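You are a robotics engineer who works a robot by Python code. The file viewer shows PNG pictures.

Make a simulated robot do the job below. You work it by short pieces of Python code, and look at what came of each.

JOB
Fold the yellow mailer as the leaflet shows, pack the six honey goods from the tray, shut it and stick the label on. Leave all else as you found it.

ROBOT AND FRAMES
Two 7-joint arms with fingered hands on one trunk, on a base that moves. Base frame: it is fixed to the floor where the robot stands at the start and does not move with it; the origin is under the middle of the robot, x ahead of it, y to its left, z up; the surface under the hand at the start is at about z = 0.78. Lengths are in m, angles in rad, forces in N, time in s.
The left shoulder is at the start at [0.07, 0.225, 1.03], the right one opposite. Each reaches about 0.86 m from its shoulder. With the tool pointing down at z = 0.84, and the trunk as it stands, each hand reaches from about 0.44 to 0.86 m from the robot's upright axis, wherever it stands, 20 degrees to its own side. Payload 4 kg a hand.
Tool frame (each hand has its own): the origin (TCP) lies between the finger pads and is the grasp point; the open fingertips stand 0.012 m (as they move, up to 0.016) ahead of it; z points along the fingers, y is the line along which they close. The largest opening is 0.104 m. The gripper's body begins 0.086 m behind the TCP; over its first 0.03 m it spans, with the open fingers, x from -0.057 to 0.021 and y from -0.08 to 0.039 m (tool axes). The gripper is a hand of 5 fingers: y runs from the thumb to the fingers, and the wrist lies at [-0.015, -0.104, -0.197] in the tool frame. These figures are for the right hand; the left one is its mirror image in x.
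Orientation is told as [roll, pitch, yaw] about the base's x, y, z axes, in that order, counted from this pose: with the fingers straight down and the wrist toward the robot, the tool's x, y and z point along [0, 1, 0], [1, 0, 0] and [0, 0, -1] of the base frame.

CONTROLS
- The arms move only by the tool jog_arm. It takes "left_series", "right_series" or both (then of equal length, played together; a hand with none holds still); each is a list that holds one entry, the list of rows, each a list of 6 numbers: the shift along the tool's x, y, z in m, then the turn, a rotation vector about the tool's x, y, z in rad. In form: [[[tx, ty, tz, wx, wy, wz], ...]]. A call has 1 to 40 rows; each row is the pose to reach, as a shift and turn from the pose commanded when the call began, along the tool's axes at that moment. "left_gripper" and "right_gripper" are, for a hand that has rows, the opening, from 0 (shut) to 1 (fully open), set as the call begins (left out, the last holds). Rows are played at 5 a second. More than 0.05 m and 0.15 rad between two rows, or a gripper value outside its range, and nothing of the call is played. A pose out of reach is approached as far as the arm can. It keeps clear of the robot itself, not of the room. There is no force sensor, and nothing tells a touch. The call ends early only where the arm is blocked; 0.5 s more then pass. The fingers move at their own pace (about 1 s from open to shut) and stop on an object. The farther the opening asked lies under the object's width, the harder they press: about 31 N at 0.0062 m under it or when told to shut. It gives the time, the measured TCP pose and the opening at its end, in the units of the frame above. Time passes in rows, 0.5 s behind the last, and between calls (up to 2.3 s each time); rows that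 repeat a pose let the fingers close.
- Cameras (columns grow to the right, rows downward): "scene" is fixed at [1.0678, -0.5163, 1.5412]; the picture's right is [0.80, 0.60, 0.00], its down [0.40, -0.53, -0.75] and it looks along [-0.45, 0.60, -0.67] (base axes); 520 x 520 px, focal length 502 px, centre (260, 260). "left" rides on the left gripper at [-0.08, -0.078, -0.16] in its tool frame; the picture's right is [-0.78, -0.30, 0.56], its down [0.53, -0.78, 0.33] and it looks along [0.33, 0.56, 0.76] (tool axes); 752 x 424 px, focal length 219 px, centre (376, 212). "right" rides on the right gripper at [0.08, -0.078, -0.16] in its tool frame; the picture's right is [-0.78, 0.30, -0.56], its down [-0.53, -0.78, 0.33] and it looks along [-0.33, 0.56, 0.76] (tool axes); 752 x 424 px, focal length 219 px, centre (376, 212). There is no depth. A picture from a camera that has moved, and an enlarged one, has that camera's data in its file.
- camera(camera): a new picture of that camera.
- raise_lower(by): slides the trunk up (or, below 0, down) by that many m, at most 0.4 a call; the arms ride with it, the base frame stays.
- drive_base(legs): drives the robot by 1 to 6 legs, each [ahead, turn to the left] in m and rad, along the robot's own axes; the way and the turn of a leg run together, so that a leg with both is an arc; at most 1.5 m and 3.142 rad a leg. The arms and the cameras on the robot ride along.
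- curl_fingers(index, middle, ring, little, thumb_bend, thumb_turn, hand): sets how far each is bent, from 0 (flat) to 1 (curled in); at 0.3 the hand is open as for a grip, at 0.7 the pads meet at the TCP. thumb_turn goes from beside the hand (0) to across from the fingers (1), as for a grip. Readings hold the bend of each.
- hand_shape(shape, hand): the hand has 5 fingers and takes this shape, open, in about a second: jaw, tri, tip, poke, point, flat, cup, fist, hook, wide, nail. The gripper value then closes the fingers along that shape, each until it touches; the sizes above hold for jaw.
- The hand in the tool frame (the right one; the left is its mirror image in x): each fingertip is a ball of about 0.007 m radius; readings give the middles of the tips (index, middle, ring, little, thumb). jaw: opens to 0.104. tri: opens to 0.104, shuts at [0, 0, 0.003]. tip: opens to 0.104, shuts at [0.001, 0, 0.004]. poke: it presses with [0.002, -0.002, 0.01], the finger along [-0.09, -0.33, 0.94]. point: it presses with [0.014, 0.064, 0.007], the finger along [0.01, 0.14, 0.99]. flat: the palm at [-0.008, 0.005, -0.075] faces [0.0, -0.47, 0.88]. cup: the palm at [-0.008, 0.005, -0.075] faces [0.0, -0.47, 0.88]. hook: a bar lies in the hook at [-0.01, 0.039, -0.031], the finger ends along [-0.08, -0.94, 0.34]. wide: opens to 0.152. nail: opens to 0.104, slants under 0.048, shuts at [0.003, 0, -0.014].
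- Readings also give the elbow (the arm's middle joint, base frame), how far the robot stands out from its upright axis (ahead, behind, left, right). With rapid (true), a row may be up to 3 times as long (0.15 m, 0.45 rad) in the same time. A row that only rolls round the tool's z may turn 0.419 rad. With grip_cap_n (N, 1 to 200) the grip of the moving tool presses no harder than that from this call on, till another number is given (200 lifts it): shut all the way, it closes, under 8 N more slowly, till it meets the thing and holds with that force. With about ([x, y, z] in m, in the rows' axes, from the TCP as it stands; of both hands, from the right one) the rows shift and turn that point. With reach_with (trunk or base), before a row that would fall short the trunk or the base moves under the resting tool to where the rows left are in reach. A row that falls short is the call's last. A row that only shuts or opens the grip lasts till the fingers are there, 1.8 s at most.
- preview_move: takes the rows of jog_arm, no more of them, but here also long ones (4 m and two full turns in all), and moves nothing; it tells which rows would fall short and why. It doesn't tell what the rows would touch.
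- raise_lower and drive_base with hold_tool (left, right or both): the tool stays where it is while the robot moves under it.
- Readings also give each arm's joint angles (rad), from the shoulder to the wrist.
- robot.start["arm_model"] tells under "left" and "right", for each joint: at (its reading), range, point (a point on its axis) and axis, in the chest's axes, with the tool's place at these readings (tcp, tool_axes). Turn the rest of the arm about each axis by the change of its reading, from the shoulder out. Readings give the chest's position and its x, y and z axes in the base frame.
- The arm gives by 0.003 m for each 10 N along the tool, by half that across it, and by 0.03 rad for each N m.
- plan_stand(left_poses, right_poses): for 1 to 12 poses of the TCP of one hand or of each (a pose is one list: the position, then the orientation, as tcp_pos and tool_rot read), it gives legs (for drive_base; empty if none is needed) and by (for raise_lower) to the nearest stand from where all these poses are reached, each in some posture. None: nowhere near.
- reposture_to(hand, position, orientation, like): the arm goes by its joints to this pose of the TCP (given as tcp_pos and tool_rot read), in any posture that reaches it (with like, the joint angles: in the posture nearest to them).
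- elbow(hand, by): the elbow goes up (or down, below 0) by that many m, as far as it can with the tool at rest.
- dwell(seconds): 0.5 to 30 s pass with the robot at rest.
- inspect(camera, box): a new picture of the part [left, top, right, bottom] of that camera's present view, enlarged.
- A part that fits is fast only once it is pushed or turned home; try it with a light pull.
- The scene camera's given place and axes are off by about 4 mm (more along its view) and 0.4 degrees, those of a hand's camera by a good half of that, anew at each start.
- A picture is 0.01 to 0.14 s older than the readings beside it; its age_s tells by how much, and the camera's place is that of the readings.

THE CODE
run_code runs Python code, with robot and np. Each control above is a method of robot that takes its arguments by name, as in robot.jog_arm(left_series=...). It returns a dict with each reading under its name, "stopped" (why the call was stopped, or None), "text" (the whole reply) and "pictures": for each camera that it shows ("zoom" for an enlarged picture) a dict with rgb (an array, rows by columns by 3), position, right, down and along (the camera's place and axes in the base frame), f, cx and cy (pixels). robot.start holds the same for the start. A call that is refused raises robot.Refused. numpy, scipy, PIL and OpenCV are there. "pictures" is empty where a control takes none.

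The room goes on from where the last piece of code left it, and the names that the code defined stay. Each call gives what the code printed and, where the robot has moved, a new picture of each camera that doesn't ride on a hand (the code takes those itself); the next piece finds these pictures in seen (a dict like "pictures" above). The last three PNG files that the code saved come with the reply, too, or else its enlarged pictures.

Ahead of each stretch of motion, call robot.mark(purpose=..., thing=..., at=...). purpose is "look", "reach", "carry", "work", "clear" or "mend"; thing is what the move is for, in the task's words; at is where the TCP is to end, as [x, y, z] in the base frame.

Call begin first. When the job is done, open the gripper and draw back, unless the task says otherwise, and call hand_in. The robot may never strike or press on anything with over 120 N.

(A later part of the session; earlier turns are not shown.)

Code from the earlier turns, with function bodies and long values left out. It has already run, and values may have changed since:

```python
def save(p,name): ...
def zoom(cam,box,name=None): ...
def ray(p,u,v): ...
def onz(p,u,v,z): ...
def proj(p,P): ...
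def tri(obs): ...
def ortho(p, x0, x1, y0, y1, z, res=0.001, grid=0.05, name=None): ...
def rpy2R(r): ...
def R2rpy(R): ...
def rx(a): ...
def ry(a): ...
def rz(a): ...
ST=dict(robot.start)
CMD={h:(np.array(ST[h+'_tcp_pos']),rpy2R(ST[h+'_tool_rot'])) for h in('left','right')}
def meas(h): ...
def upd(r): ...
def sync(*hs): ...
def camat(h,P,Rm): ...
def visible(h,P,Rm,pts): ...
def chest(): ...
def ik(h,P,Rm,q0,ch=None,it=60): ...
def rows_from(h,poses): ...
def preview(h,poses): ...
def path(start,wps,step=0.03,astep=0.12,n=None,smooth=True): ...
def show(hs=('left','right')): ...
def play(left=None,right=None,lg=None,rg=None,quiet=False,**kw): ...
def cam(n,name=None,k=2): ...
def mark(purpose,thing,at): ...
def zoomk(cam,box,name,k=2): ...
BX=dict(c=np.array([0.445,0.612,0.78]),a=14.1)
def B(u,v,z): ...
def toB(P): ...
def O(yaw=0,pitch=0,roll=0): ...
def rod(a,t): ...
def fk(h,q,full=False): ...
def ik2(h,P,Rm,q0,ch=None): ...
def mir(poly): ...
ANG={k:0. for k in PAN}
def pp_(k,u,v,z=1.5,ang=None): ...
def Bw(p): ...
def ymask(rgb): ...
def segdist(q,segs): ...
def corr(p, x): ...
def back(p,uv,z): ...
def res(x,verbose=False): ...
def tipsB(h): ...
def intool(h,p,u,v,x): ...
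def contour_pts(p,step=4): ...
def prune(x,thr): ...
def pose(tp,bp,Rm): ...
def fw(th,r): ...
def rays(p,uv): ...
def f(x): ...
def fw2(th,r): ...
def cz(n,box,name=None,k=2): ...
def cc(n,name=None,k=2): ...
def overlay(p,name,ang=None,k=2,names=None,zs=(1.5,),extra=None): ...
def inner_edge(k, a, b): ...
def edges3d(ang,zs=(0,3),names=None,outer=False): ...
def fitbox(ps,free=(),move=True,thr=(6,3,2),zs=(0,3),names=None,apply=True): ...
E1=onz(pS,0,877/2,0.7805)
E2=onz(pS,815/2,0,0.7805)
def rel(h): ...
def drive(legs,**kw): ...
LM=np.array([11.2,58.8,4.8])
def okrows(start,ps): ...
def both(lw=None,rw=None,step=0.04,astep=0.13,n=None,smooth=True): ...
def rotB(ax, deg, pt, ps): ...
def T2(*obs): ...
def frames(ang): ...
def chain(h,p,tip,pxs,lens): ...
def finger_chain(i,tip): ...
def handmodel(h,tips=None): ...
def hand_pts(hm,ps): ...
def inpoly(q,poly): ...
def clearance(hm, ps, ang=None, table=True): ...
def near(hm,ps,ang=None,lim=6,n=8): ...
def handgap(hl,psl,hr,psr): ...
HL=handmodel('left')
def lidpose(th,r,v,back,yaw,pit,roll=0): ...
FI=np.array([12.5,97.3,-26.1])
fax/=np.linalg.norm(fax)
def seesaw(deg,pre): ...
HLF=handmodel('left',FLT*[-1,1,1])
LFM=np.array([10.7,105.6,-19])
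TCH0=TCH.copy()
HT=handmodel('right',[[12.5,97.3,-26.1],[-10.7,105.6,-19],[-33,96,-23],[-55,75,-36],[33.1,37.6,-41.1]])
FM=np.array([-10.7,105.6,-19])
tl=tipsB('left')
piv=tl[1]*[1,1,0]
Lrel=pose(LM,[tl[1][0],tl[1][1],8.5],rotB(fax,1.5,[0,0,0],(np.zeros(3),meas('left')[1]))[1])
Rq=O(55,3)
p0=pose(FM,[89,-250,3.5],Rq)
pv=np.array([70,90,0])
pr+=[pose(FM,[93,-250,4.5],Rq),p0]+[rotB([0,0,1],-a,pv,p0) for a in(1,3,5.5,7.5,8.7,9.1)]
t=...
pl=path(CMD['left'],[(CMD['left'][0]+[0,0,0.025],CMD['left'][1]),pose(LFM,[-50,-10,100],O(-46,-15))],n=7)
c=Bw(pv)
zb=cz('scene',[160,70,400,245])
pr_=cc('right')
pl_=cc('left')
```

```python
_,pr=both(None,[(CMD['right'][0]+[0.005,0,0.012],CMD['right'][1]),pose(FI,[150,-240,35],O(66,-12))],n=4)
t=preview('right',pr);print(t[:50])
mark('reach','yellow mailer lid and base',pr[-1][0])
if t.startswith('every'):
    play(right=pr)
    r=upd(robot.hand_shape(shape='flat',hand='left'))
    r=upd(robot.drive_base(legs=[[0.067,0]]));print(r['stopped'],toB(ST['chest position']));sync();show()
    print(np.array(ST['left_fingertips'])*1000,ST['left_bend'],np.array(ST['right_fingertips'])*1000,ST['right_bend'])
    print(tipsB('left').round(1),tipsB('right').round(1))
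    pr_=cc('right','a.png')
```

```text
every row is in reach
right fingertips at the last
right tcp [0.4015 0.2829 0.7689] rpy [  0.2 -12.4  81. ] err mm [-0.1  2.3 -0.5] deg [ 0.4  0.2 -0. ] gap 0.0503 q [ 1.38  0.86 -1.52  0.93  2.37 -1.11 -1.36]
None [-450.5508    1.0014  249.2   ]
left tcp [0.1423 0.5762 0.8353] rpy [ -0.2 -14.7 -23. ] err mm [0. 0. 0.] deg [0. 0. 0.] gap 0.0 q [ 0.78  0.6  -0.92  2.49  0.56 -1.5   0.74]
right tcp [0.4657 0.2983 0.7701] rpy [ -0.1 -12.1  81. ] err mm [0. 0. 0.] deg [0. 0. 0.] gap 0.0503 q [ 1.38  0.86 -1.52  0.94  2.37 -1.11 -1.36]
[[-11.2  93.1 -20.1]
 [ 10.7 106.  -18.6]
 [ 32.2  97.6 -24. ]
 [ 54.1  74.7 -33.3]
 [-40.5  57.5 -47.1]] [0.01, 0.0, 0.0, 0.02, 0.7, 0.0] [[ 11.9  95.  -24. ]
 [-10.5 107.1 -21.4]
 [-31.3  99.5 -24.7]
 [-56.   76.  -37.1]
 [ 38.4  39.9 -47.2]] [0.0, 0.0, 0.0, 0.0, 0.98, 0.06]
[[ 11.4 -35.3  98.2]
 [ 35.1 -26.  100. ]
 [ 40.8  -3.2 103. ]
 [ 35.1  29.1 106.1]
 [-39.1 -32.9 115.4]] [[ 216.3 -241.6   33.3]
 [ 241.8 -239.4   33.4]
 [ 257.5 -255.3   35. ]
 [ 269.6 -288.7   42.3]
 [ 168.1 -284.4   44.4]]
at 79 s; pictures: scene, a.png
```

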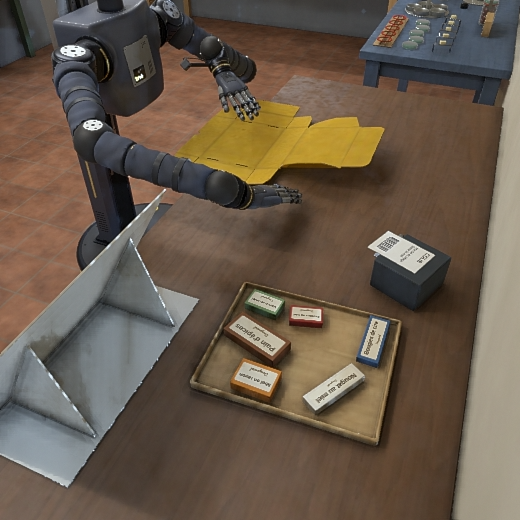

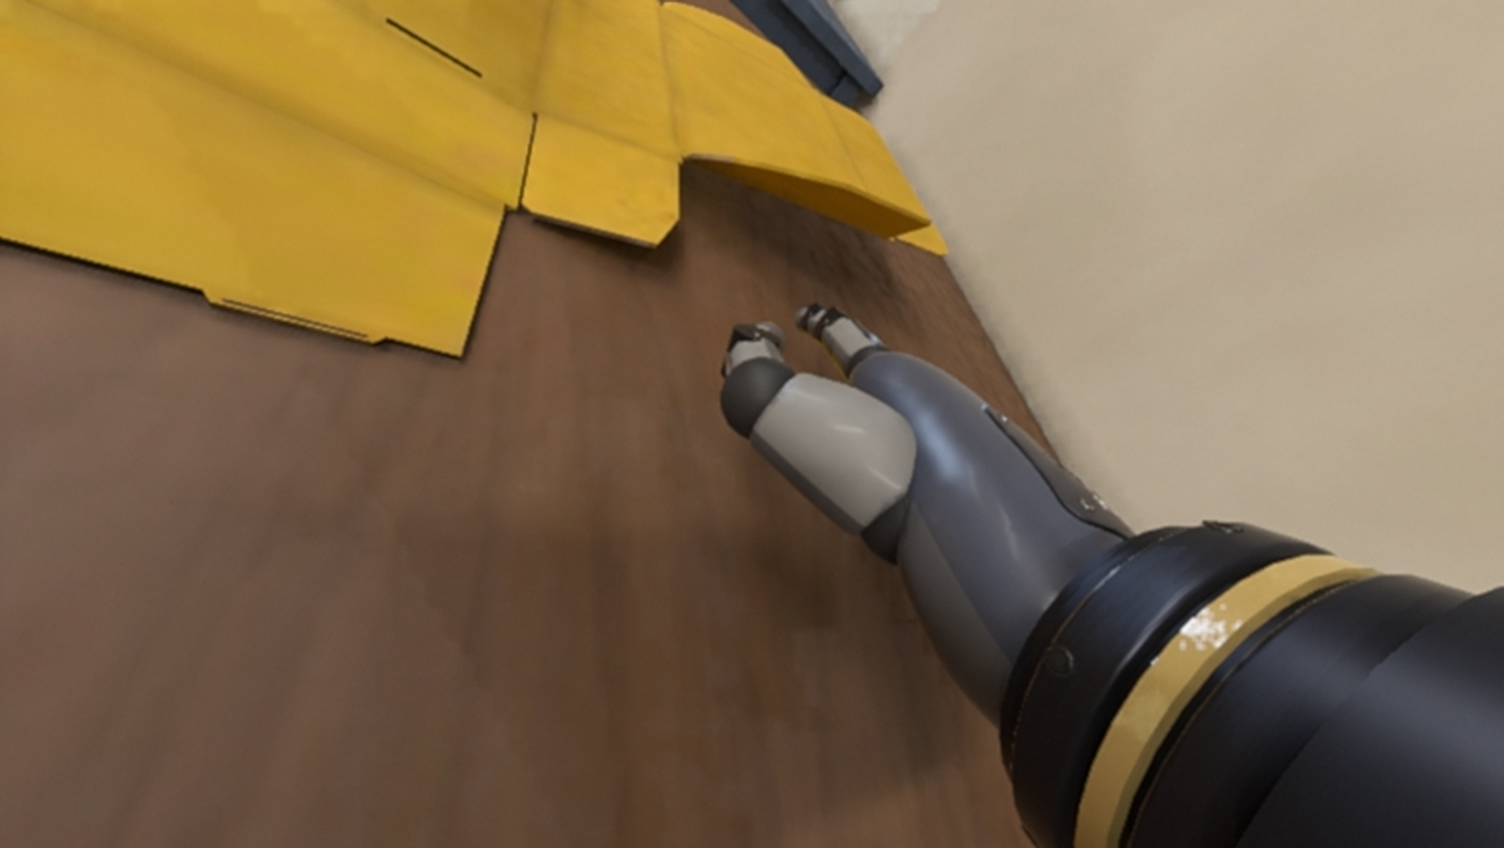

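```python
TCH=chain('right',pr_,[38.4,39.9,-47.2],[(742,335),(753,395),(885,530)],[20,30,45]);print(TCH)
HT=handmodel('right');TCH=TCH0
FI=np.array([11.9,95,-24.]);ANG.update(back=12,lid=-1)
HOLD=pose(LFM,[14,-30,2],O(-42,-17))
pl,pr=both([pose(LFM,[14,-30,40],O(-42,-17)),pose(LFM,[14,-30,14],O(-42,-17))],[pose(FI,[228,-205,14],O(72,-17)),pose(FI,[236,-170,11],O(77,-19))])
pl+=[pose(LFM,[14,-30,7],O(-42,-17)),HOLD]
pr+=[pose(FI,[238,-150,10.5],O(78,-20)),pose(FI,[238,-130,10.5],O(78,-20)),pose(FI,[238,-113,10.5],O(78,-20)),pose(FI,[238,-103,11],O(78,-20))]
for ps in pr: print(near(HT,ps,lim=5,n=5))
print(robot.preview_move(right_series=[rows_from('right',pr)],left_series=[rows_from('left',pl+[pl[-1]]*(len(pr)-len(pl)))])['text'][:200])
LP=[(20,148,-102,18,79,-21),(35,146,-101,16,82,-23),(55,143,-100,13,88,-24),(75,140,-100,11,94,-24),(90,135,-100,10,97,-22),(110,130,-100,9,94,-20),(125,125,-100,9,90,-15),(141,120,-100,9,86,-10)]
for a in LP:
    ps=lidpose(*a);an=dict(ANG,back=a[0]-1.5,lid=4);print(a,near(HT,ps,an,n=5),'|',handgap(HLF,HOLD,HT,ps),[s for s in near(HLF,HOLD,an,lim=25,n=60).split() if 'lid' in s or 'tuck' in s or 'dust' in s or 'back' in s][:3])
print(preview('right',pr+path(pr[-1],[lidpose(*a) for a in LP],step=0.025))[:200])
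```

```text
[[ 38.4     39.9    -47.2   ]
 [ 49.9573  27.2796 -57.5515]
 [ 42.7548   0.2601 -68.4175]
 [  5.8949 -26.2841 -88.2876]]


indexD-table:3i middleD-table:5i
indexD-table:3i middleD-table:5i
indexD-table:3i middleD-table:5i
indexM-dustR:-3o indexP-dustR:-3o indexD-dustR:-2o indexM-lid:-2o indexD-lid:-2o
indexM-dustR:-9o indexP-dustR:-9o indexM-lid:-7o middleM-dustR:-7o middleM-lid:-7o
every row is in reach
left fingertips at the last pose, as now bent (base frame): [[0.197, 0.525, 0.78], [0.219, 0.539, 0.782], [0.22, 0.562, 0.785], [0.207, 0.593, 0.786], [0.146, 0.518, 0.794]]
righ
(20, 148, -102, 18, 79, -21) indexM-dustR:-10o indexP-dustR:-10o indexM-lid:-8o middleM-lid:-5o middleM-dustR:-5o | (205, 'middleD', 'thumbP') []
(35, 146, -101, 16, 82, -23) indexM-dustR:-9o indexP-dustR:-8o indexM-lid:-8o indexD-lid:-4o middleP-dustR:0o | (206, 'middleD', 'thumbP') []
(55, 143, -100, 13, 88, -24) indexM-dustR:-6o indexM-lid:-6o indexP-dustR:-4o indexD-lid:-3o indexP-lid:2i | (197, 'middleD', 'indexD') []
(75, 140, -100, 11, 94, -24) indexM-lid:-1o indexM-dustR:-0o indexD-lid:0o indexP-dustR:3o indexP-lid:4o | (178, 'middleD', 'indexD') []
(90, 135, -100, 10, 97, -22) indexD-lid:2o indexM-lid:3o indexM-dustR:4o | (158, 'middleM', 'indexD') []
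(110, 130, -100, 9, 94, -20) indexD-lid:1o indexM-lid:5o thumbD-dustR:5o | (130, 'middleM', 'indexD') []
(125, 125, -100, 9, 90, -15) indexD-lid:1o | (107, 'indexM', 'indexD') []
(141, 120, -100, 9, 86, -10) indexD-lid:0o | (82, 'indexM', 'middleD') ['littleP-lid:21i', 'littleM-lid:21i', 'ringP-lid:22i']
every row is in reach
right fingertips at the last pose, as now bent (base frame): [[0.223, 0.469, 0.864], [0.243, 0.484, 0.863], [0.265, 0.48, 0.866], [0.293, 0.46, 0.873], [0.208, 0.405, 0.877]]
at 79 s; pictures: scene
```

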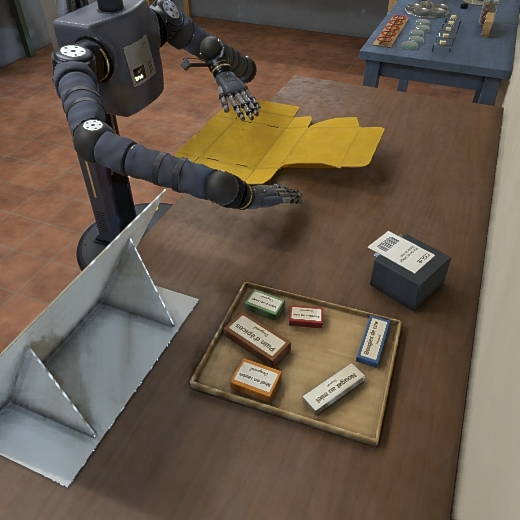

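```python
mark('work','fold back wall and lid up',pr[-1][0])
play(left=pl,right=pr)
print(np.array(ST['left_fingertips'])*1000,tipsB('left').round(1),tipsB('right').round(1))
def look(free,thr=(20,12,6,3,2),box=[150,40,400,250],names=('a.png','b.png','c.png'),zs=(0,3),move=True):
    global zb,pr_,pl_
    zb=cz('scene',box);pr_=cc('right');pl_=cc('left')
    fitbox([zb,pr_,pl_],free=free,thr=thr,zs=zs,move=move)
    for p,n in zip((zb,pr_,pl_),names):
        if n: overlay(p,n)
    print('box',BX['c'],round(BX['a'],2),'edge u',toB(E1)[0].round(),toB(E2)[0].round())
look(('back','lid','dustR'),names=('a.png','b.png',None))
```

```text
left tcp [0.1288 0.5734 0.7343] rpy [  0.1 -17.9 -26.9] err mm [1.5 1.1 1.1] deg [-0.3 -0.8  0.1] gap 0.0961 q [ 0.46  0.73 -1.03  2.42  0.25 -1.1   0.66]
right tcp [0.4697 0.4481 0.7348] rpy [  0.2 -20.2  92.7] err mm [ 1.   2.  -1.4] deg [ 0.2  0.2 -0.3] gap 0.0502 q [ 1.28  0.45 -1.37  0.55  2.4  -1.23 -1.57]
[[-12.1  97.4 -26.4]
 [ 11.  107.3 -22.6]
 [ 33.8  98.1 -25.6]
 [ 54.1  74.7 -33.3]
 [-40.6  57.1 -47.2]] [[ -7.5 -39.    9.1]
 [ 15.8 -28.9   8.6]
 [ 23.8  -5.4   8.6]
 [ 19.   26.1   8.8]
 [-59.9 -30.3  16.5]] [[ 240.  -101.5    9.9]
 [ 264.5  -94.3   11.6]
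 [ 283.1 -106.8   12. ]
 [ 301.6 -137.8   15.4]
 [ 201.7 -153.9   12.5]]
fit dxy,da [ 0.75 -1.34 -0.03] {'back': 15.2, 'lid': -3.4, 'dustR': 36.6} n [223, 223, 225] of [343, 417, 403] med 0.46
box [0.1967 0.5626 0.7802] 15.04 edge u -41.0 -35.0
at 81 s; pictures: scene, a.png, b.png
```

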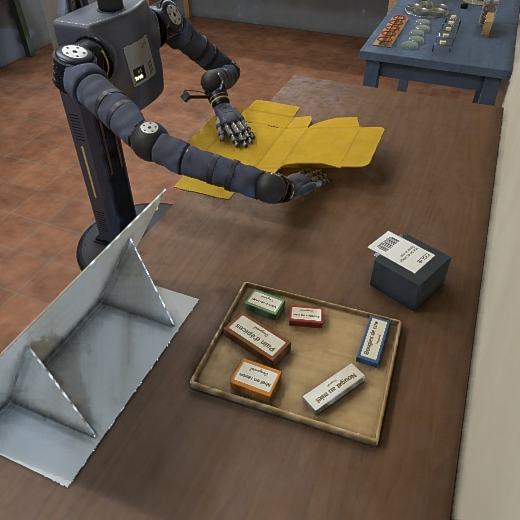

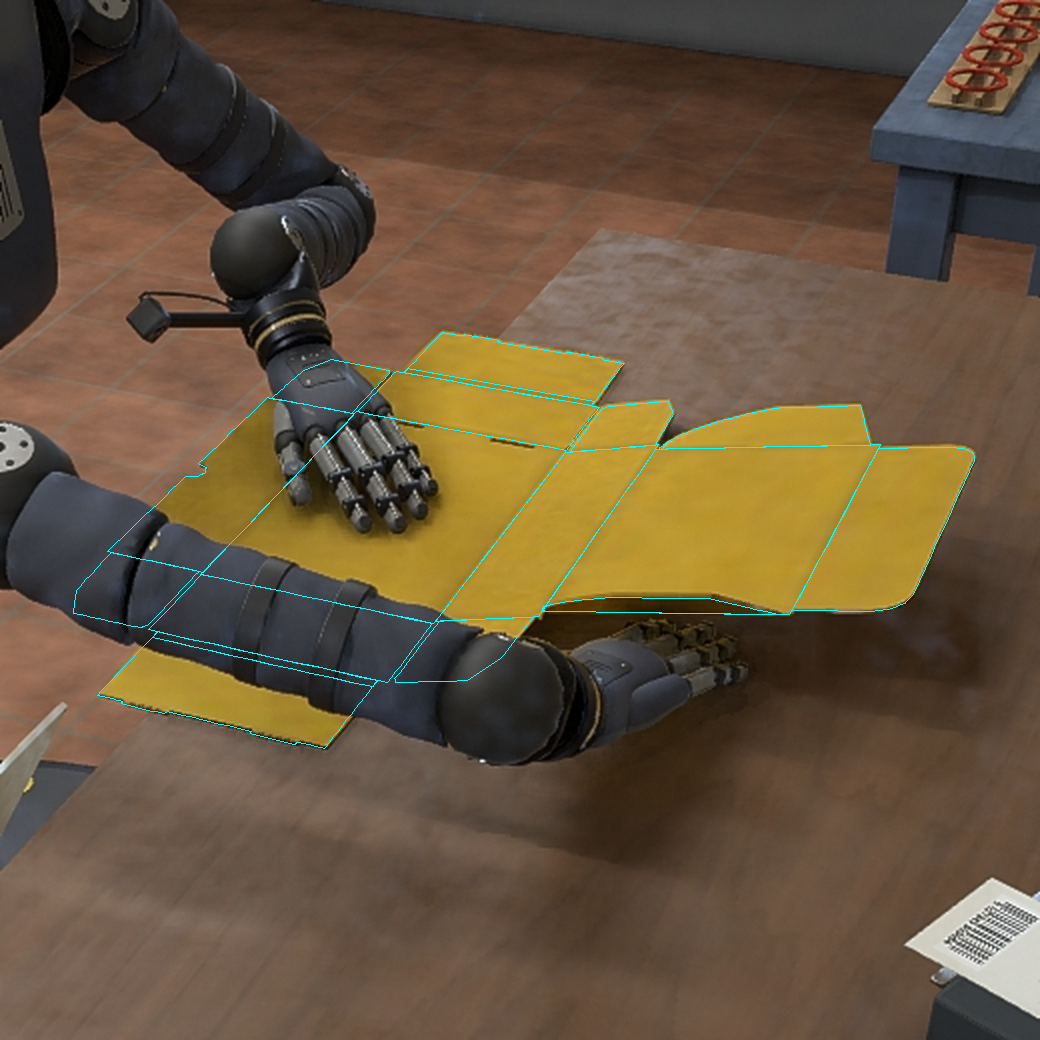

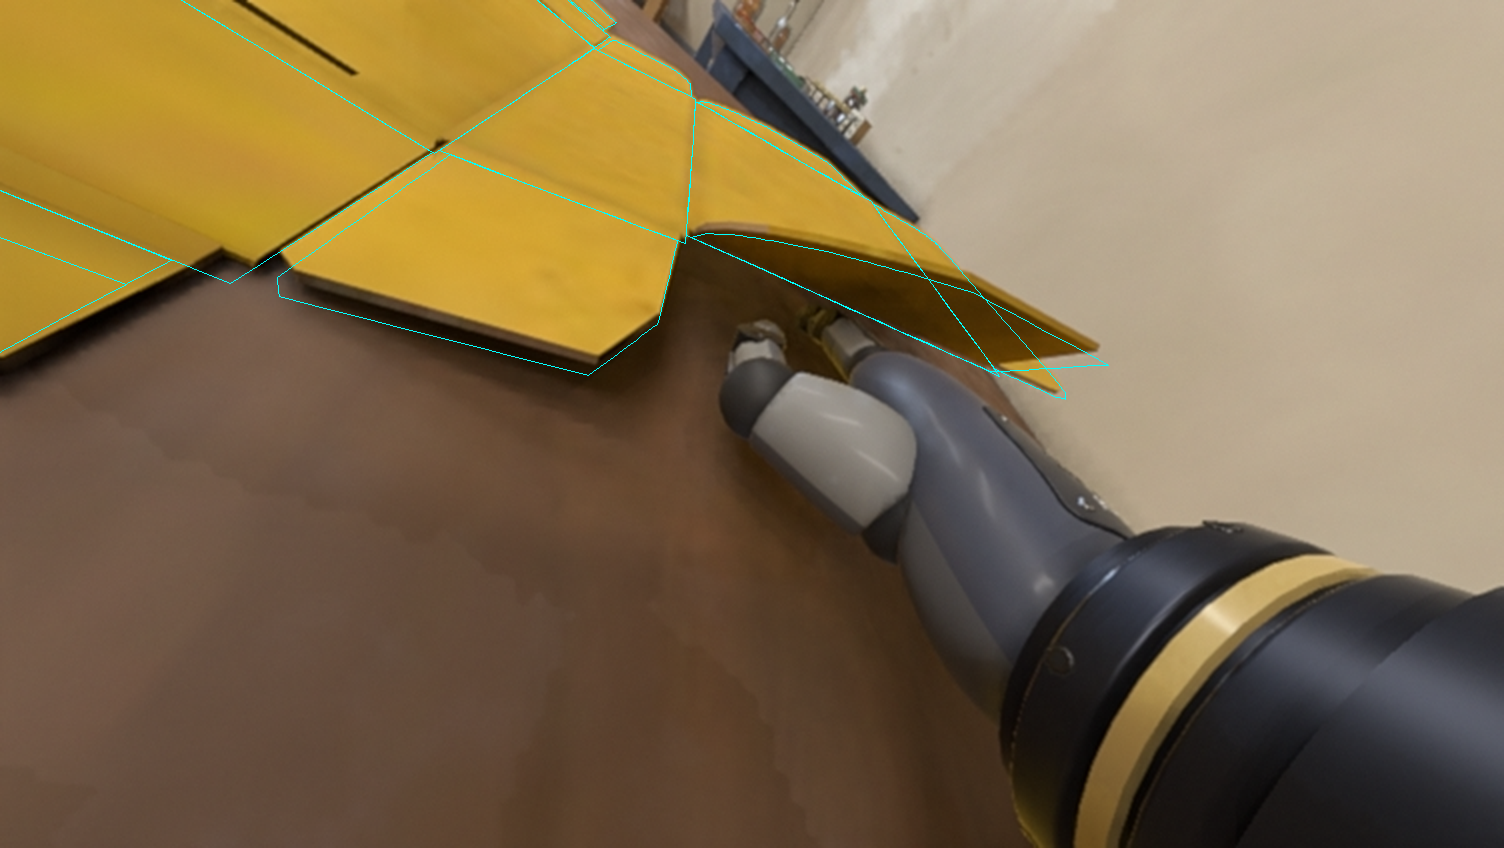

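```python
HOLD=(CMD['left'][0]-[0,0,0.007],CMD['left'][1])
pl=path(CMD['left'],[HOLD],n=2)
pr=[CMD['right']]+path(CMD['right'],[lidpose(*a) for a in LP[:5]],step=0.02,astep=0.1)
play(left=pl,right=pr)
print(np.array(ST['left_fingertips'])[:3]*1000,tipsB('left').round(1),tipsB('right').round(1))
ANG.update(back=88,lid=3)
look(('back','lid','dustR'),box=[130,20,360,250])
```

```text
left tcp [0.1307 0.5712 0.7341] rpy [  0.4 -19.6 -26.9] err mm [ 3.4 -1.1  7.9] deg [-0.8 -2.5  0.2] gap 0.0961 q [ 0.44  0.73 -1.04  2.41  0.2  -1.06  0.67]
right tcp [0.3591 0.4226 0.8578] rpy [  0.1 -21.8 111.8] err mm [ 1.3  0.  -1.1] deg [-0.3  0.  -0.2] gap 0.0498 q [ 1.39  0.77 -1.35  1.18  2.42 -1.37 -1.39]
[[-12.   96.  -24.9]
 [ 10.7 105.7 -18.4]
 [ 32.9  97.2 -23.2]] [[ -8.5 -38.5   9.5]
 [ 15.1 -29.1   6.8]
 [ 22.7  -6.1   8.6]
 [ 19.8  26.4  13.6]
 [-60.5 -30.5  17.2]] [[  95.8  -99.2  140.4]
 [ 120.3  -85.2  137.2]
 [ 141.9  -91.   137.4]
 [ 169.6 -114.3  140.1]
 [  80.4 -162.1  136. ]]
fit dxy,da [-1.87  6.   -0.03] {'back': 89.7, 'lid': 1.5, 'dustR': 36.7} n [206, 279, 168] of [292, 441, 490] med 0.4
box [0.1948 0.5686 0.7802] 15.01 edge u -40.0 -35.0
at 83 s; pictures: scene, a.png, b.png, c.png
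```

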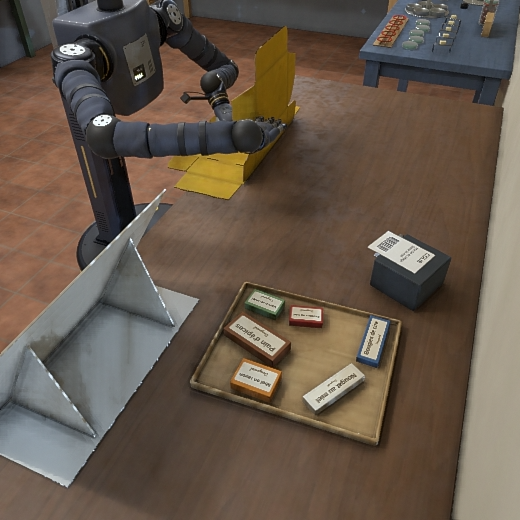

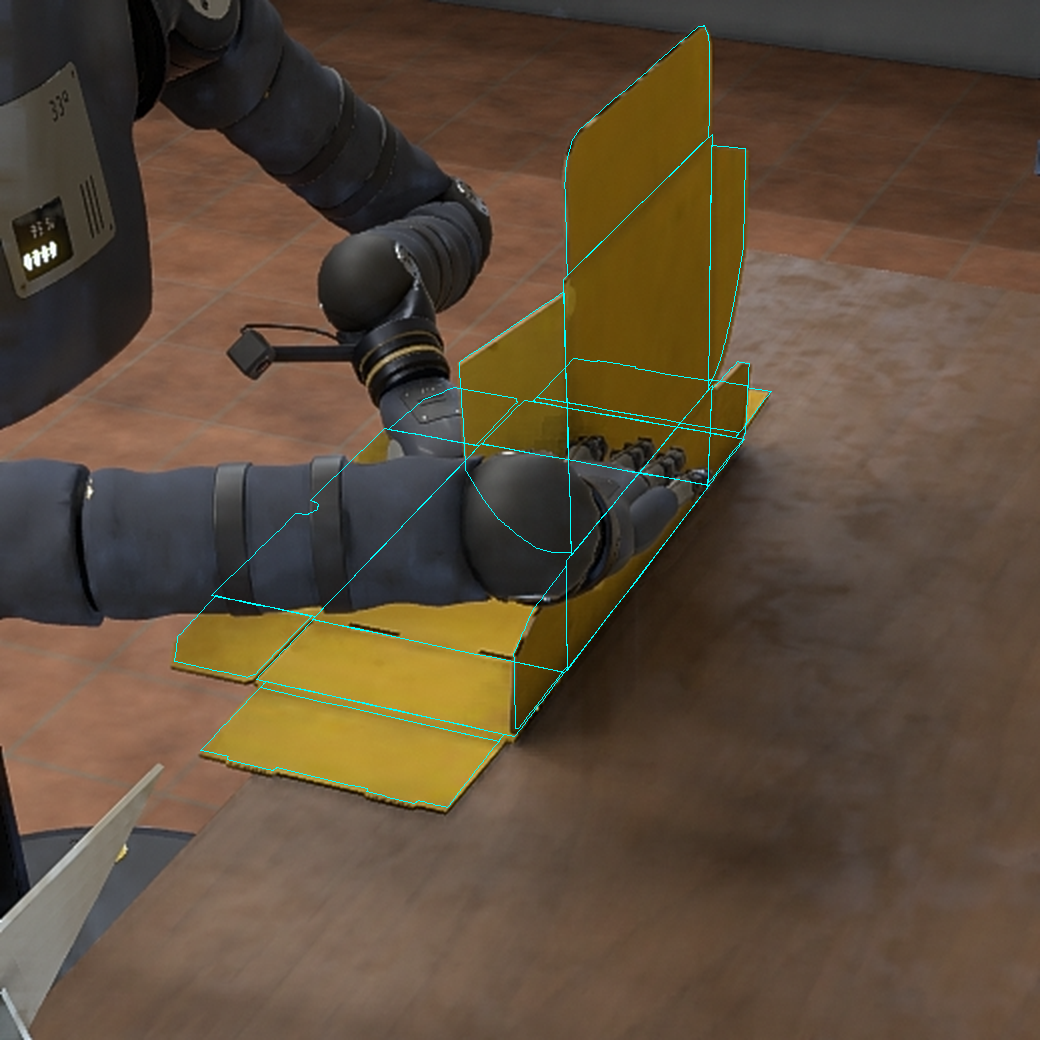

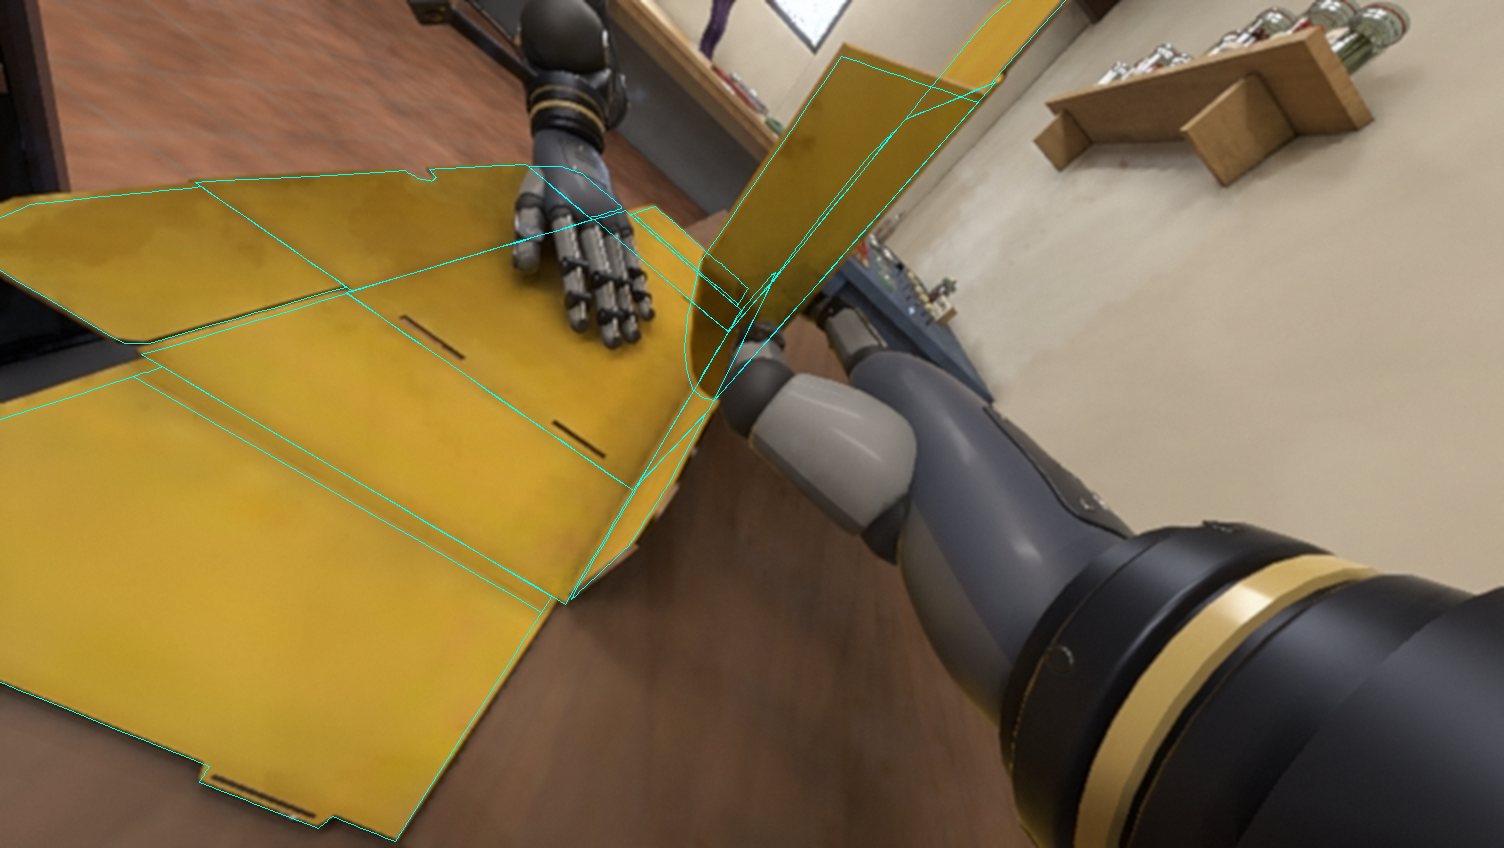

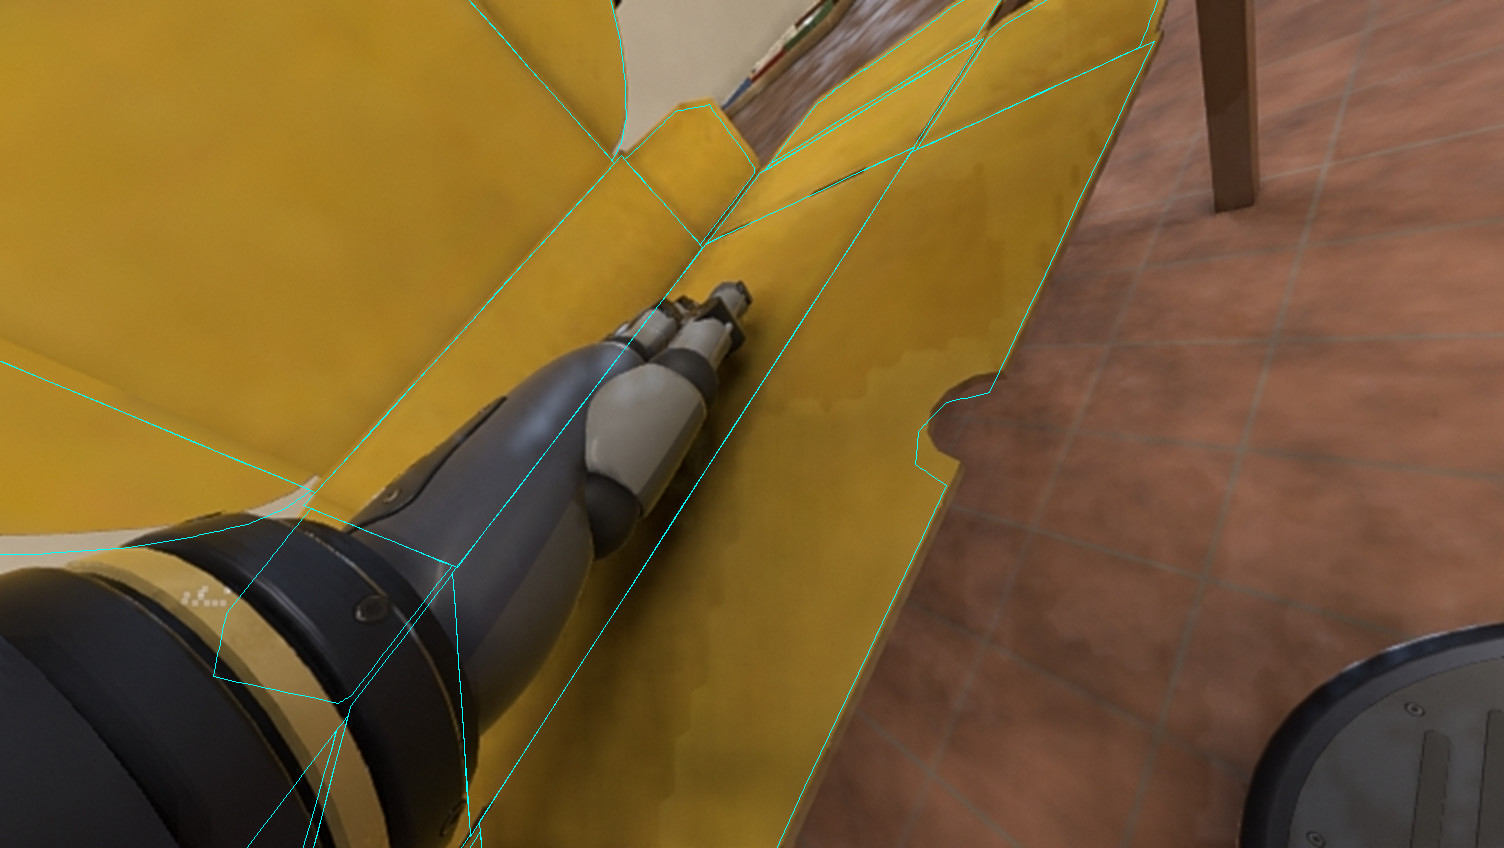

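```python
BX['c']=np.array([0.1955,0.5655,0.7802])
pr=path(CMD['right'],[lidpose(*a) for a in LP[5:]],step=0.02,astep=0.1)
play(right=pr)
print(tipsB('right').round(1))
ANG.update(back=140,lid=3)
look(('back','lid','dustR'),box=[110,30,320,240],names=('a.png','b.png',None))
```

```text
right tcp [0.252  0.3844 0.8252] rpy [ -0.1 -10.2 101. ] err mm [1.7 0.9 1.1] deg [ 0.2 -0.1 -0.1] gap 0.0547 q [ 1.4   1.14 -1.46  1.88  2.14 -1.   -0.98]
[[   6.8 -100.6   84.6]
 [  25.3  -88.9   85. ]
 [  45.5  -98.5   87. ]
 [  68.3 -125.5   95.1]
 [ -32.4 -154.5   99.5]]
fit dxy,da [-1.55  1.52 -0.09] {'back': 139.2, 'lid': 3.1, 'dustR': 40.8} n [229, 260, 181] of [308, 405, 426] med 0.43
box [0.194  0.567  0.7802] 14.92 edge u -39.0 -34.0
at 86 s; pictures: scene, a.png, b.png
```

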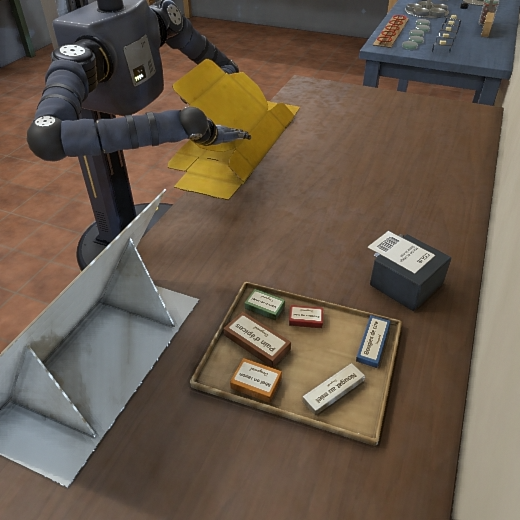

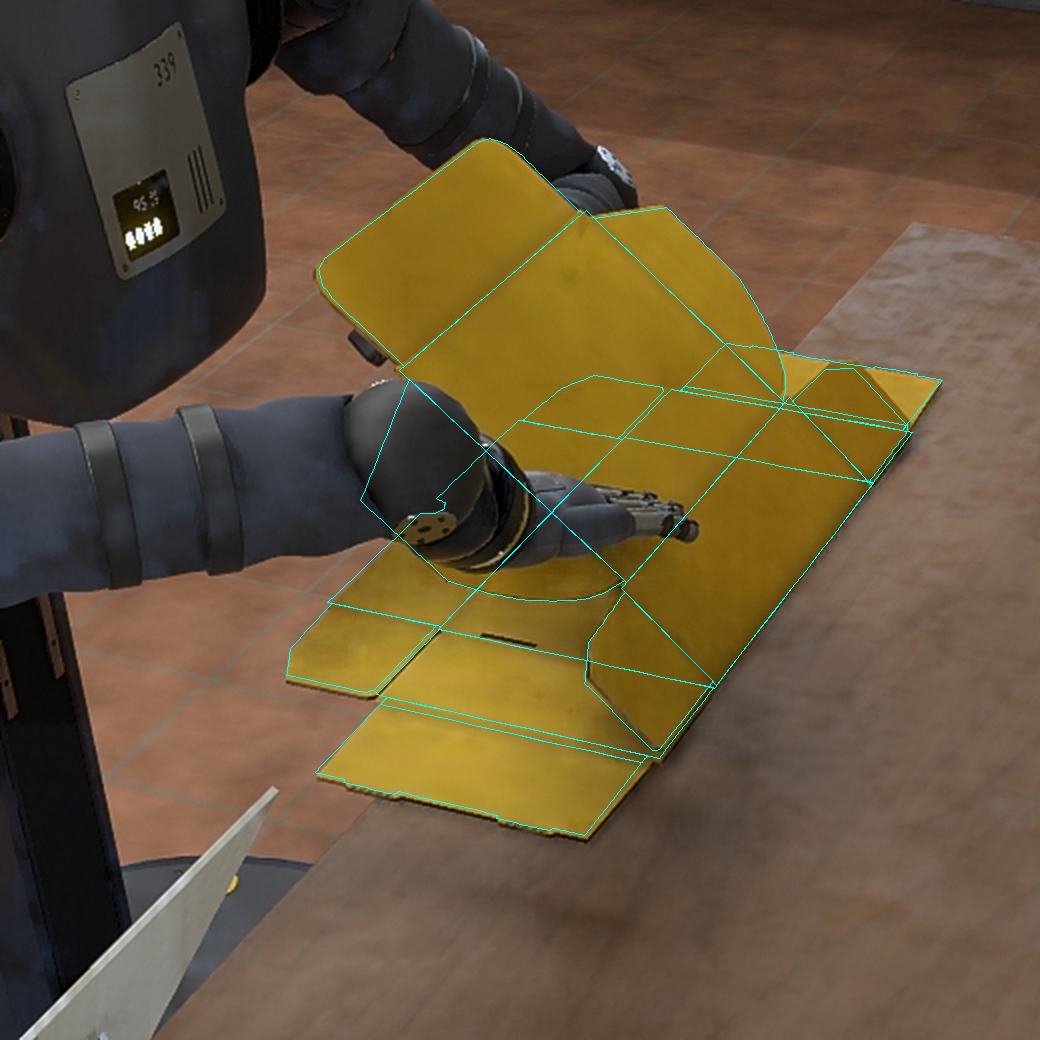

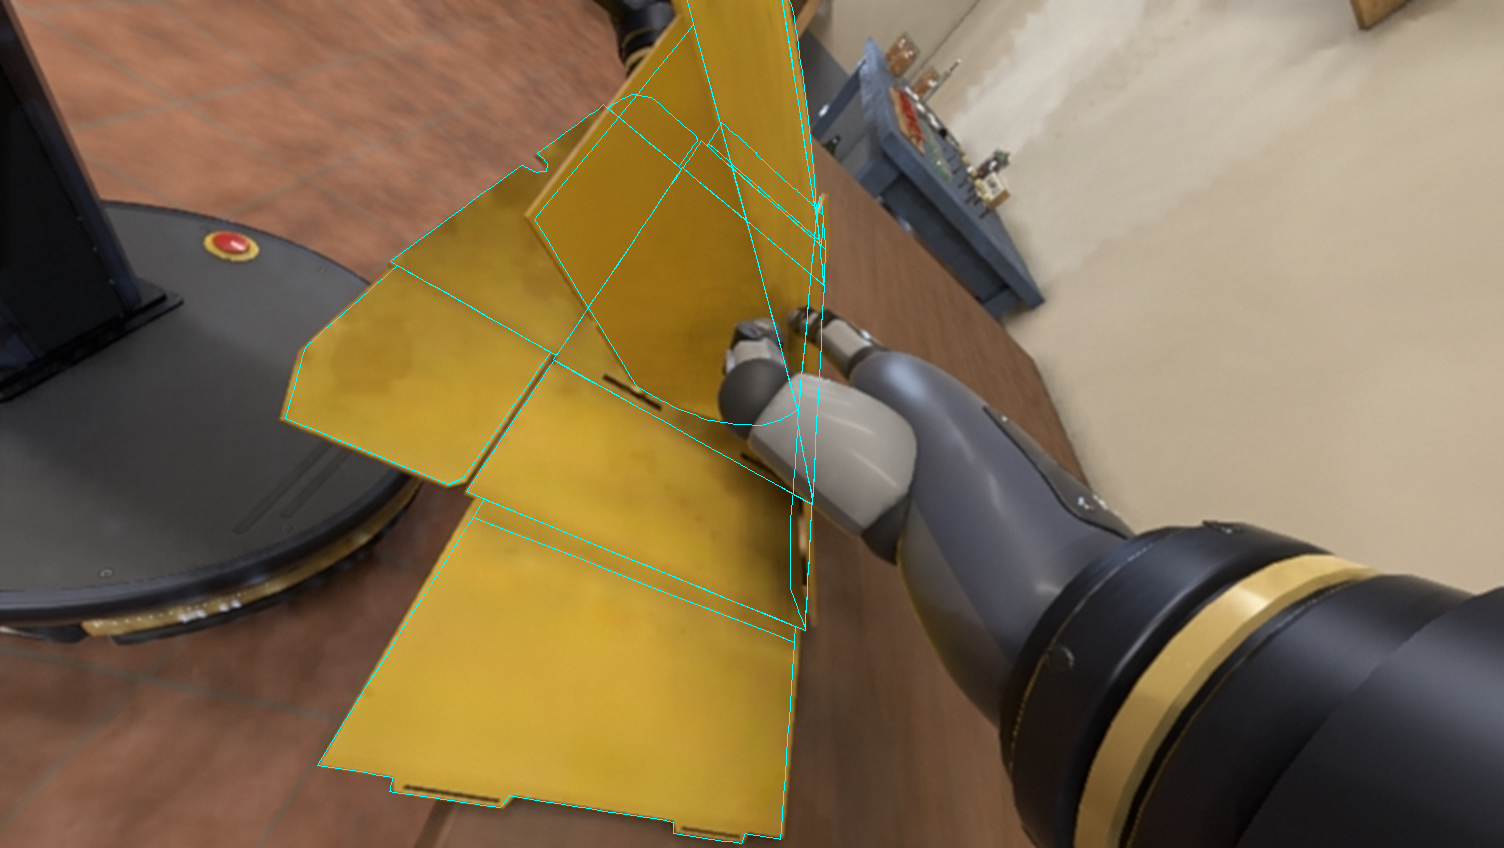

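```python
pr=path(CMD['right'],[lidpose(*a) for a in[LP[6],LP[5],LP[4],LP[3]]],step=0.022,astep=0.1)
play(right=pr)
ANG.update(back=85,lid=0,dustR=37)
look(('back','lid','dustR'),thr=(40,25,12,6,3,2),box=[130,20,360,250],names=('a.png','b.png',None))
print(near(HT,meas('right'),lim=40,n=3))
```

```text
right tcp [0.3874 0.4364 0.8541] rpy [  0.1 -23.8 109. ] err mm [1.4 0.4 0.6] deg [-0.2  0.   0.2] gap 0.0548 q [ 1.38  0.69 -1.33  1.03  2.43 -1.38 -1.42]
fit dxy,da [ 0.35 -0.33  0.02] {'back': 78.7, 'lid': -1.0, 'dustR': 41.3} n [204, 255, 184] of [283, 413, 436] med 0.35
box [0.1943 0.5667 0.7802] 14.93 edge u -39.0 -34.0
indexM-lid:7o indexM-dustR:7o indexD-lid:8o
at 88 s; pictures: scene, a.png, b.png
```

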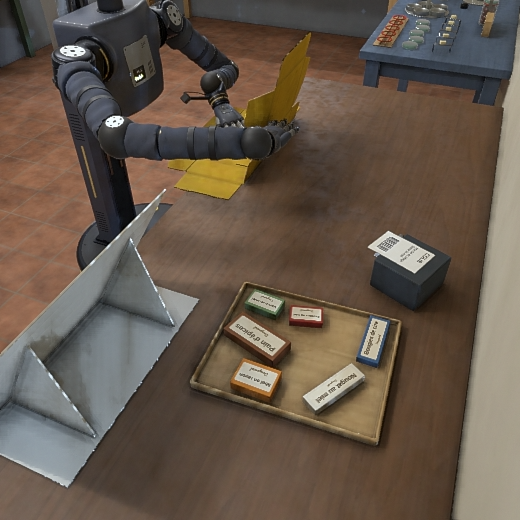

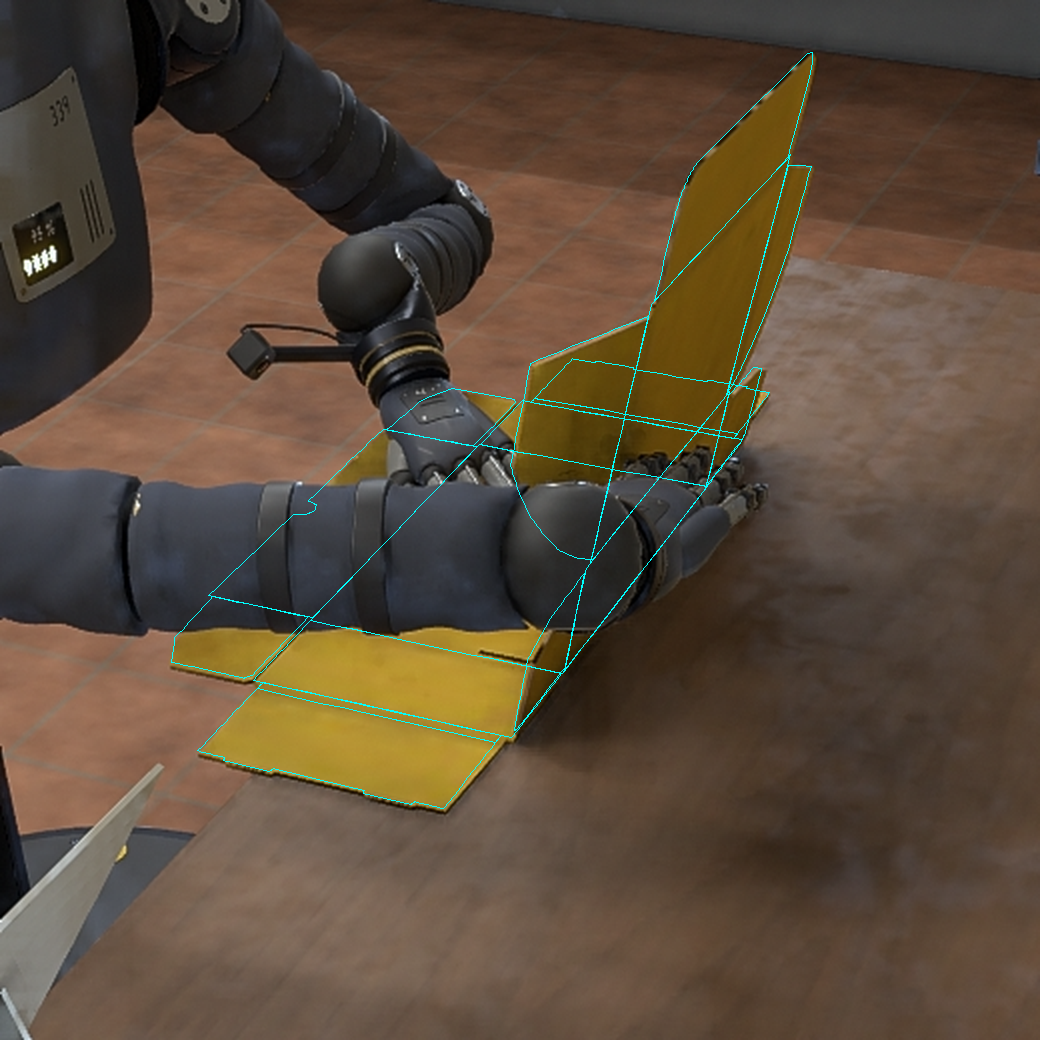

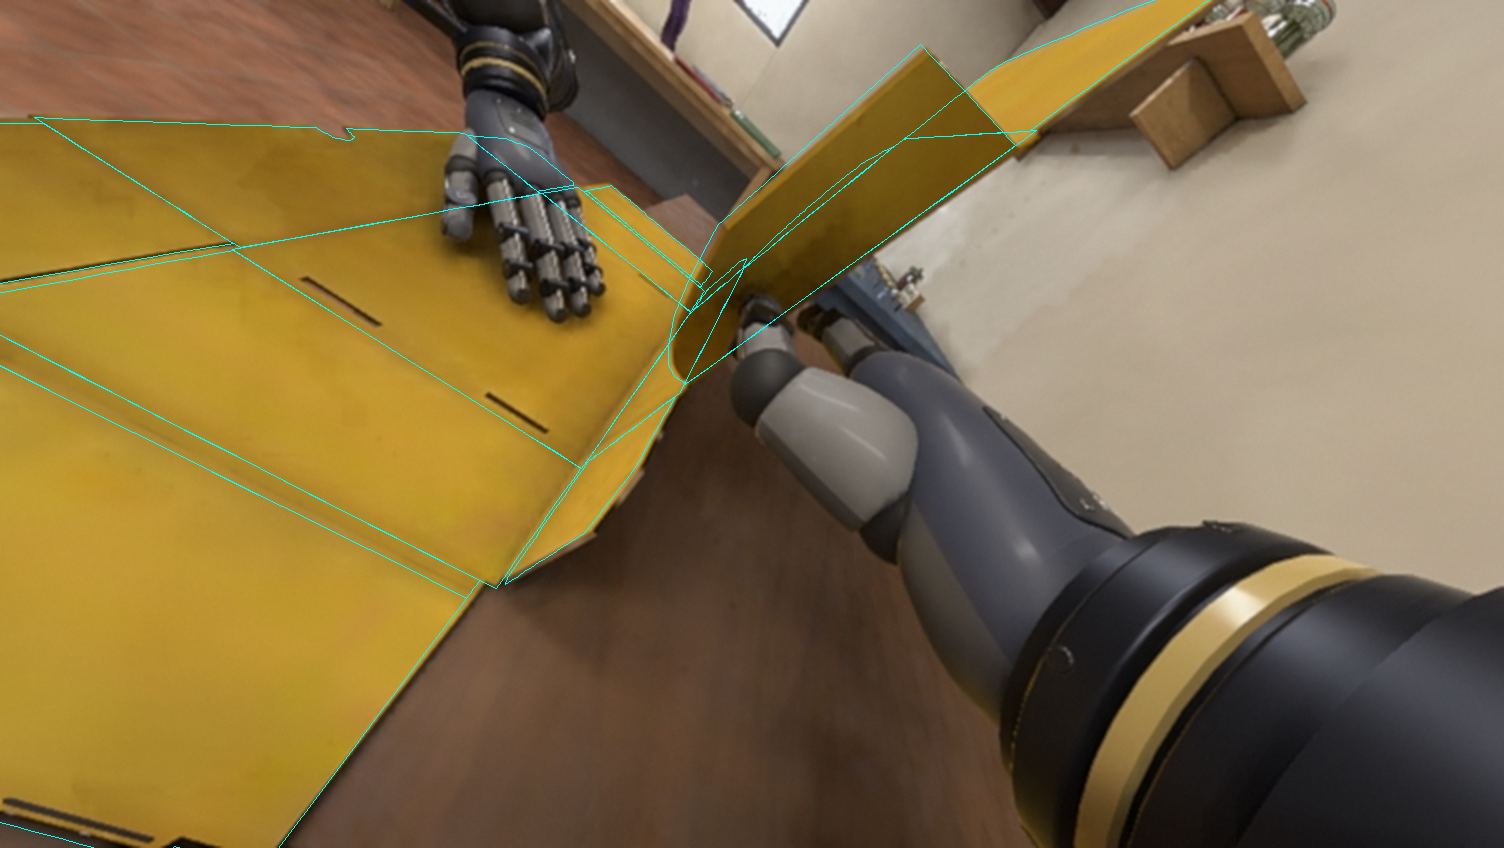

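```python
print(np.array(ST['right_fingertips'])*1000,ST['right_bend'],tipsB('left').round(1))
HLF=handmodel('left')
def upper(s): return [x for x in s.split() if any(k in x for k in('lid','tuck','dust','back','earB'))]
ch=(Bw([-532,0,0])*[1,1,0]+[0,0,1.03],rz(14.3))
for uh in(5,-8):
  for yaw,pit in((0,-19),(-10,-19),(-10,-21),(-20,-20)):
    ps=pose(LFM,[uh,-20,8],O(yaw,pit));q,e,el=ik2('left',*ps,ST['left_joint angles'],ch)
    print(uh,yaw,pit,q.round(1),round(e,3),toB(el).round(),upper(near(HLF,ps,dict(ANG,back=155,lid=2),lim=20,n=80))[:5],[x for x in near(HLF,ps,lim=12,n=40).split() if 'then' in x or 'thumb' in x or 'palm' in x][:3])
ps=pose(LFM,[-5,-20,8],O(-10,-20))
q=ST['right_joint angles']
for a in[(105,130,-100,9,90,-20),(125,122,-100,9,88,-15),(141,112,-100,9,86,-10),(156,105,-100,9,84,-4)]:
    p_=lidpose(*a);q,e,el=ik2('right',*p_,q,ch);print(a,q.round(1),round(e,3),near(HT,p_,dict(ANG,back=a[0]-1,lid=2.5,dustR=37),n=5),handgap(HLF,ps,HT,p_))
print(pp_('dustR',237,-191,ang=dict(ANG,back=155,lid=2,dustR=37)),pp_('dustR',301,-191,ang=dict(ANG,back=155,lid=2,dustR=37)),pp_('dustR',200,-171,ang=dict(ANG,back=155,lid=2,dustR=37)))
```

```text
[[ 11.8  95.  -25.2]
 [-11.7 108.4 -21.4]
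 [-31.3  99.5 -24.7]
 [-56.   76.  -37.1]
 [ 50.1  44.8 -52. ]] [0.0, 0.0, 0.0, 0.0, 0.96, 0.02] [[ -7.8 -42.7   7.9]
 [ 16.9 -33.2   7.1]
 [ 23.6 -10.5   8.3]
 [ 21.   22.1  12.5]
 [-59.3 -34.8  16.3]]
5 0 -19 [ 0.2 -0.  -0.9  2.1 -0.6 -1.6  0.7] 0.0 [-385.  200.  -71.] ['wrist-tuck:-0i', 'ringP-lid:7i', 'ringM-lid:7i', 'middleP-lid:9i', 'middleM-lid:9i'] ['thenar-front:8i', 'thumbD-base:8i']
5 -10 -19 [ 0.2  0.1 -0.9  2.2 -0.4 -1.5  0.7] 0.0 [-375.  250.  -69.] ['wrist-tuck:-2i', 'ringP-lid:5i', 'ringM-lid:5i', 'middleP-lid:9i', 'middleM-lid:9i'] ['thenar-front:8i', 'thumbD-base:8i']
5 -10 -21 [ 0.2  0.1 -0.9  2.2 -0.4 -1.5  0.7] 0.0 [-381.  255.  -70.] ['wrist-tuck:6i', 'ringP-lid:7i', 'ringM-lid:7i', 'middleP-lid:11i', 'middleM-lid:11i'] ['thenar-front:3i', 'thumbD-base:6i', 'thumbP-base:10i']
5 -20 -20 [ 0.3  0.4 -0.9  2.3 -0.1 -1.4  0.7] 0.0 [-347.  322.  -45.] ['wrist-tuck:-5i', 'ringP-lid:4i', 'ringM-lid:4i', 'littleP-lid:7i', 'littleM-lid:7i'] ['thenar-front:6i', 'thumbD-base:7i', 'thumbP-base:11i']
-8 0 -19 [ 0.1 -0.  -0.9  2.2 -0.7 -1.6  0.7] 0.0 [-400.  196.  -74.] ['wrist-tuck:9i', 'ringP-lid:12i', 'ringM-lid:12i', 'middleP-lid:14i', 'middleM-lid:14i'] ['thenar-front:8i', 'thumbD-base:8i']
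-8 -10 -19 [ 0.2  0.1 -0.9  2.2 -0.4 -1.5  0.6] 0.0 [-391.  245.  -73.] ['wrist-tuck:6i', 'ringP-lid:10i', 'ringM-lid:10i', 'middleP-lid:14i', 'middleM-lid:14i'] ['thenar-front:8i', 'thumbD-base:8i', 'thumbD-front:12i']
-8 -10 -21 [ 0.2  0.1 -0.9  2.2 -0.5 -1.5  0.7] 0.0 [-397.  250.  -74.] ['ringP-lid:12i', 'ringM-lid:12i', 'wrist-tuck:14i', 'middleP-lid:16i', 'middleM-lid:16i'] ['thenar-front:3i', 'thumbD-base:6i', 'thumbD-front:9i']
-8 -20 -20 [ 0.3  0.3 -0.9  2.3 -0.2 -1.4  0.7] 0.0 [-365.  314.  -54.] ['wrist-tuck:3i', 'ringP-lid:9i', 'ringM-lid:9i', 'littleP-lid:13i', 'littleM-lid:13i'] ['thenar-front:6i', 'thumbD-base:7i', 'thumbD-front:9i']
(105, 130, -100, 9, 90, -20) [ 1.2  0.6 -0.9  1.1  2.  -1.5 -1.2] 0.0 thumbD-dustR:0o indexD-lid:1o thumbP-dustR:1o indexM-lid:3o indexM-dustR:4o (140, 'indexM', 'indexD')
(125, 122, -100, 9, 88, -15) [ 1.1  0.8 -0.9  1.4  2.  -1.4 -1.1] 0.0 indexD-lid:0o thumbD-dustR:5o (104, 'indexM', 'indexD')
(141, 112, -100, 9, 86, -10) [ 1.1  0.8 -1.   1.5  1.9 -1.3 -1. ] 0.0 indexD-lid:0o (77, 'indexM', 'indexD')
(156, 105, -100, 9, 84, -4) [ 1.1  0.9 -1.1  1.6  1.8 -1.3 -0.9] 0.0 indexD-lid:-0o (58, 'indexM', 'indexD')
[ -64.2797 -177.3827   24.7412] [-123.192  -177.3827   49.748 ] [ -25.518  -161.41     21.3636]
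at 88 s; pictures: none, as the robot has not moved
```

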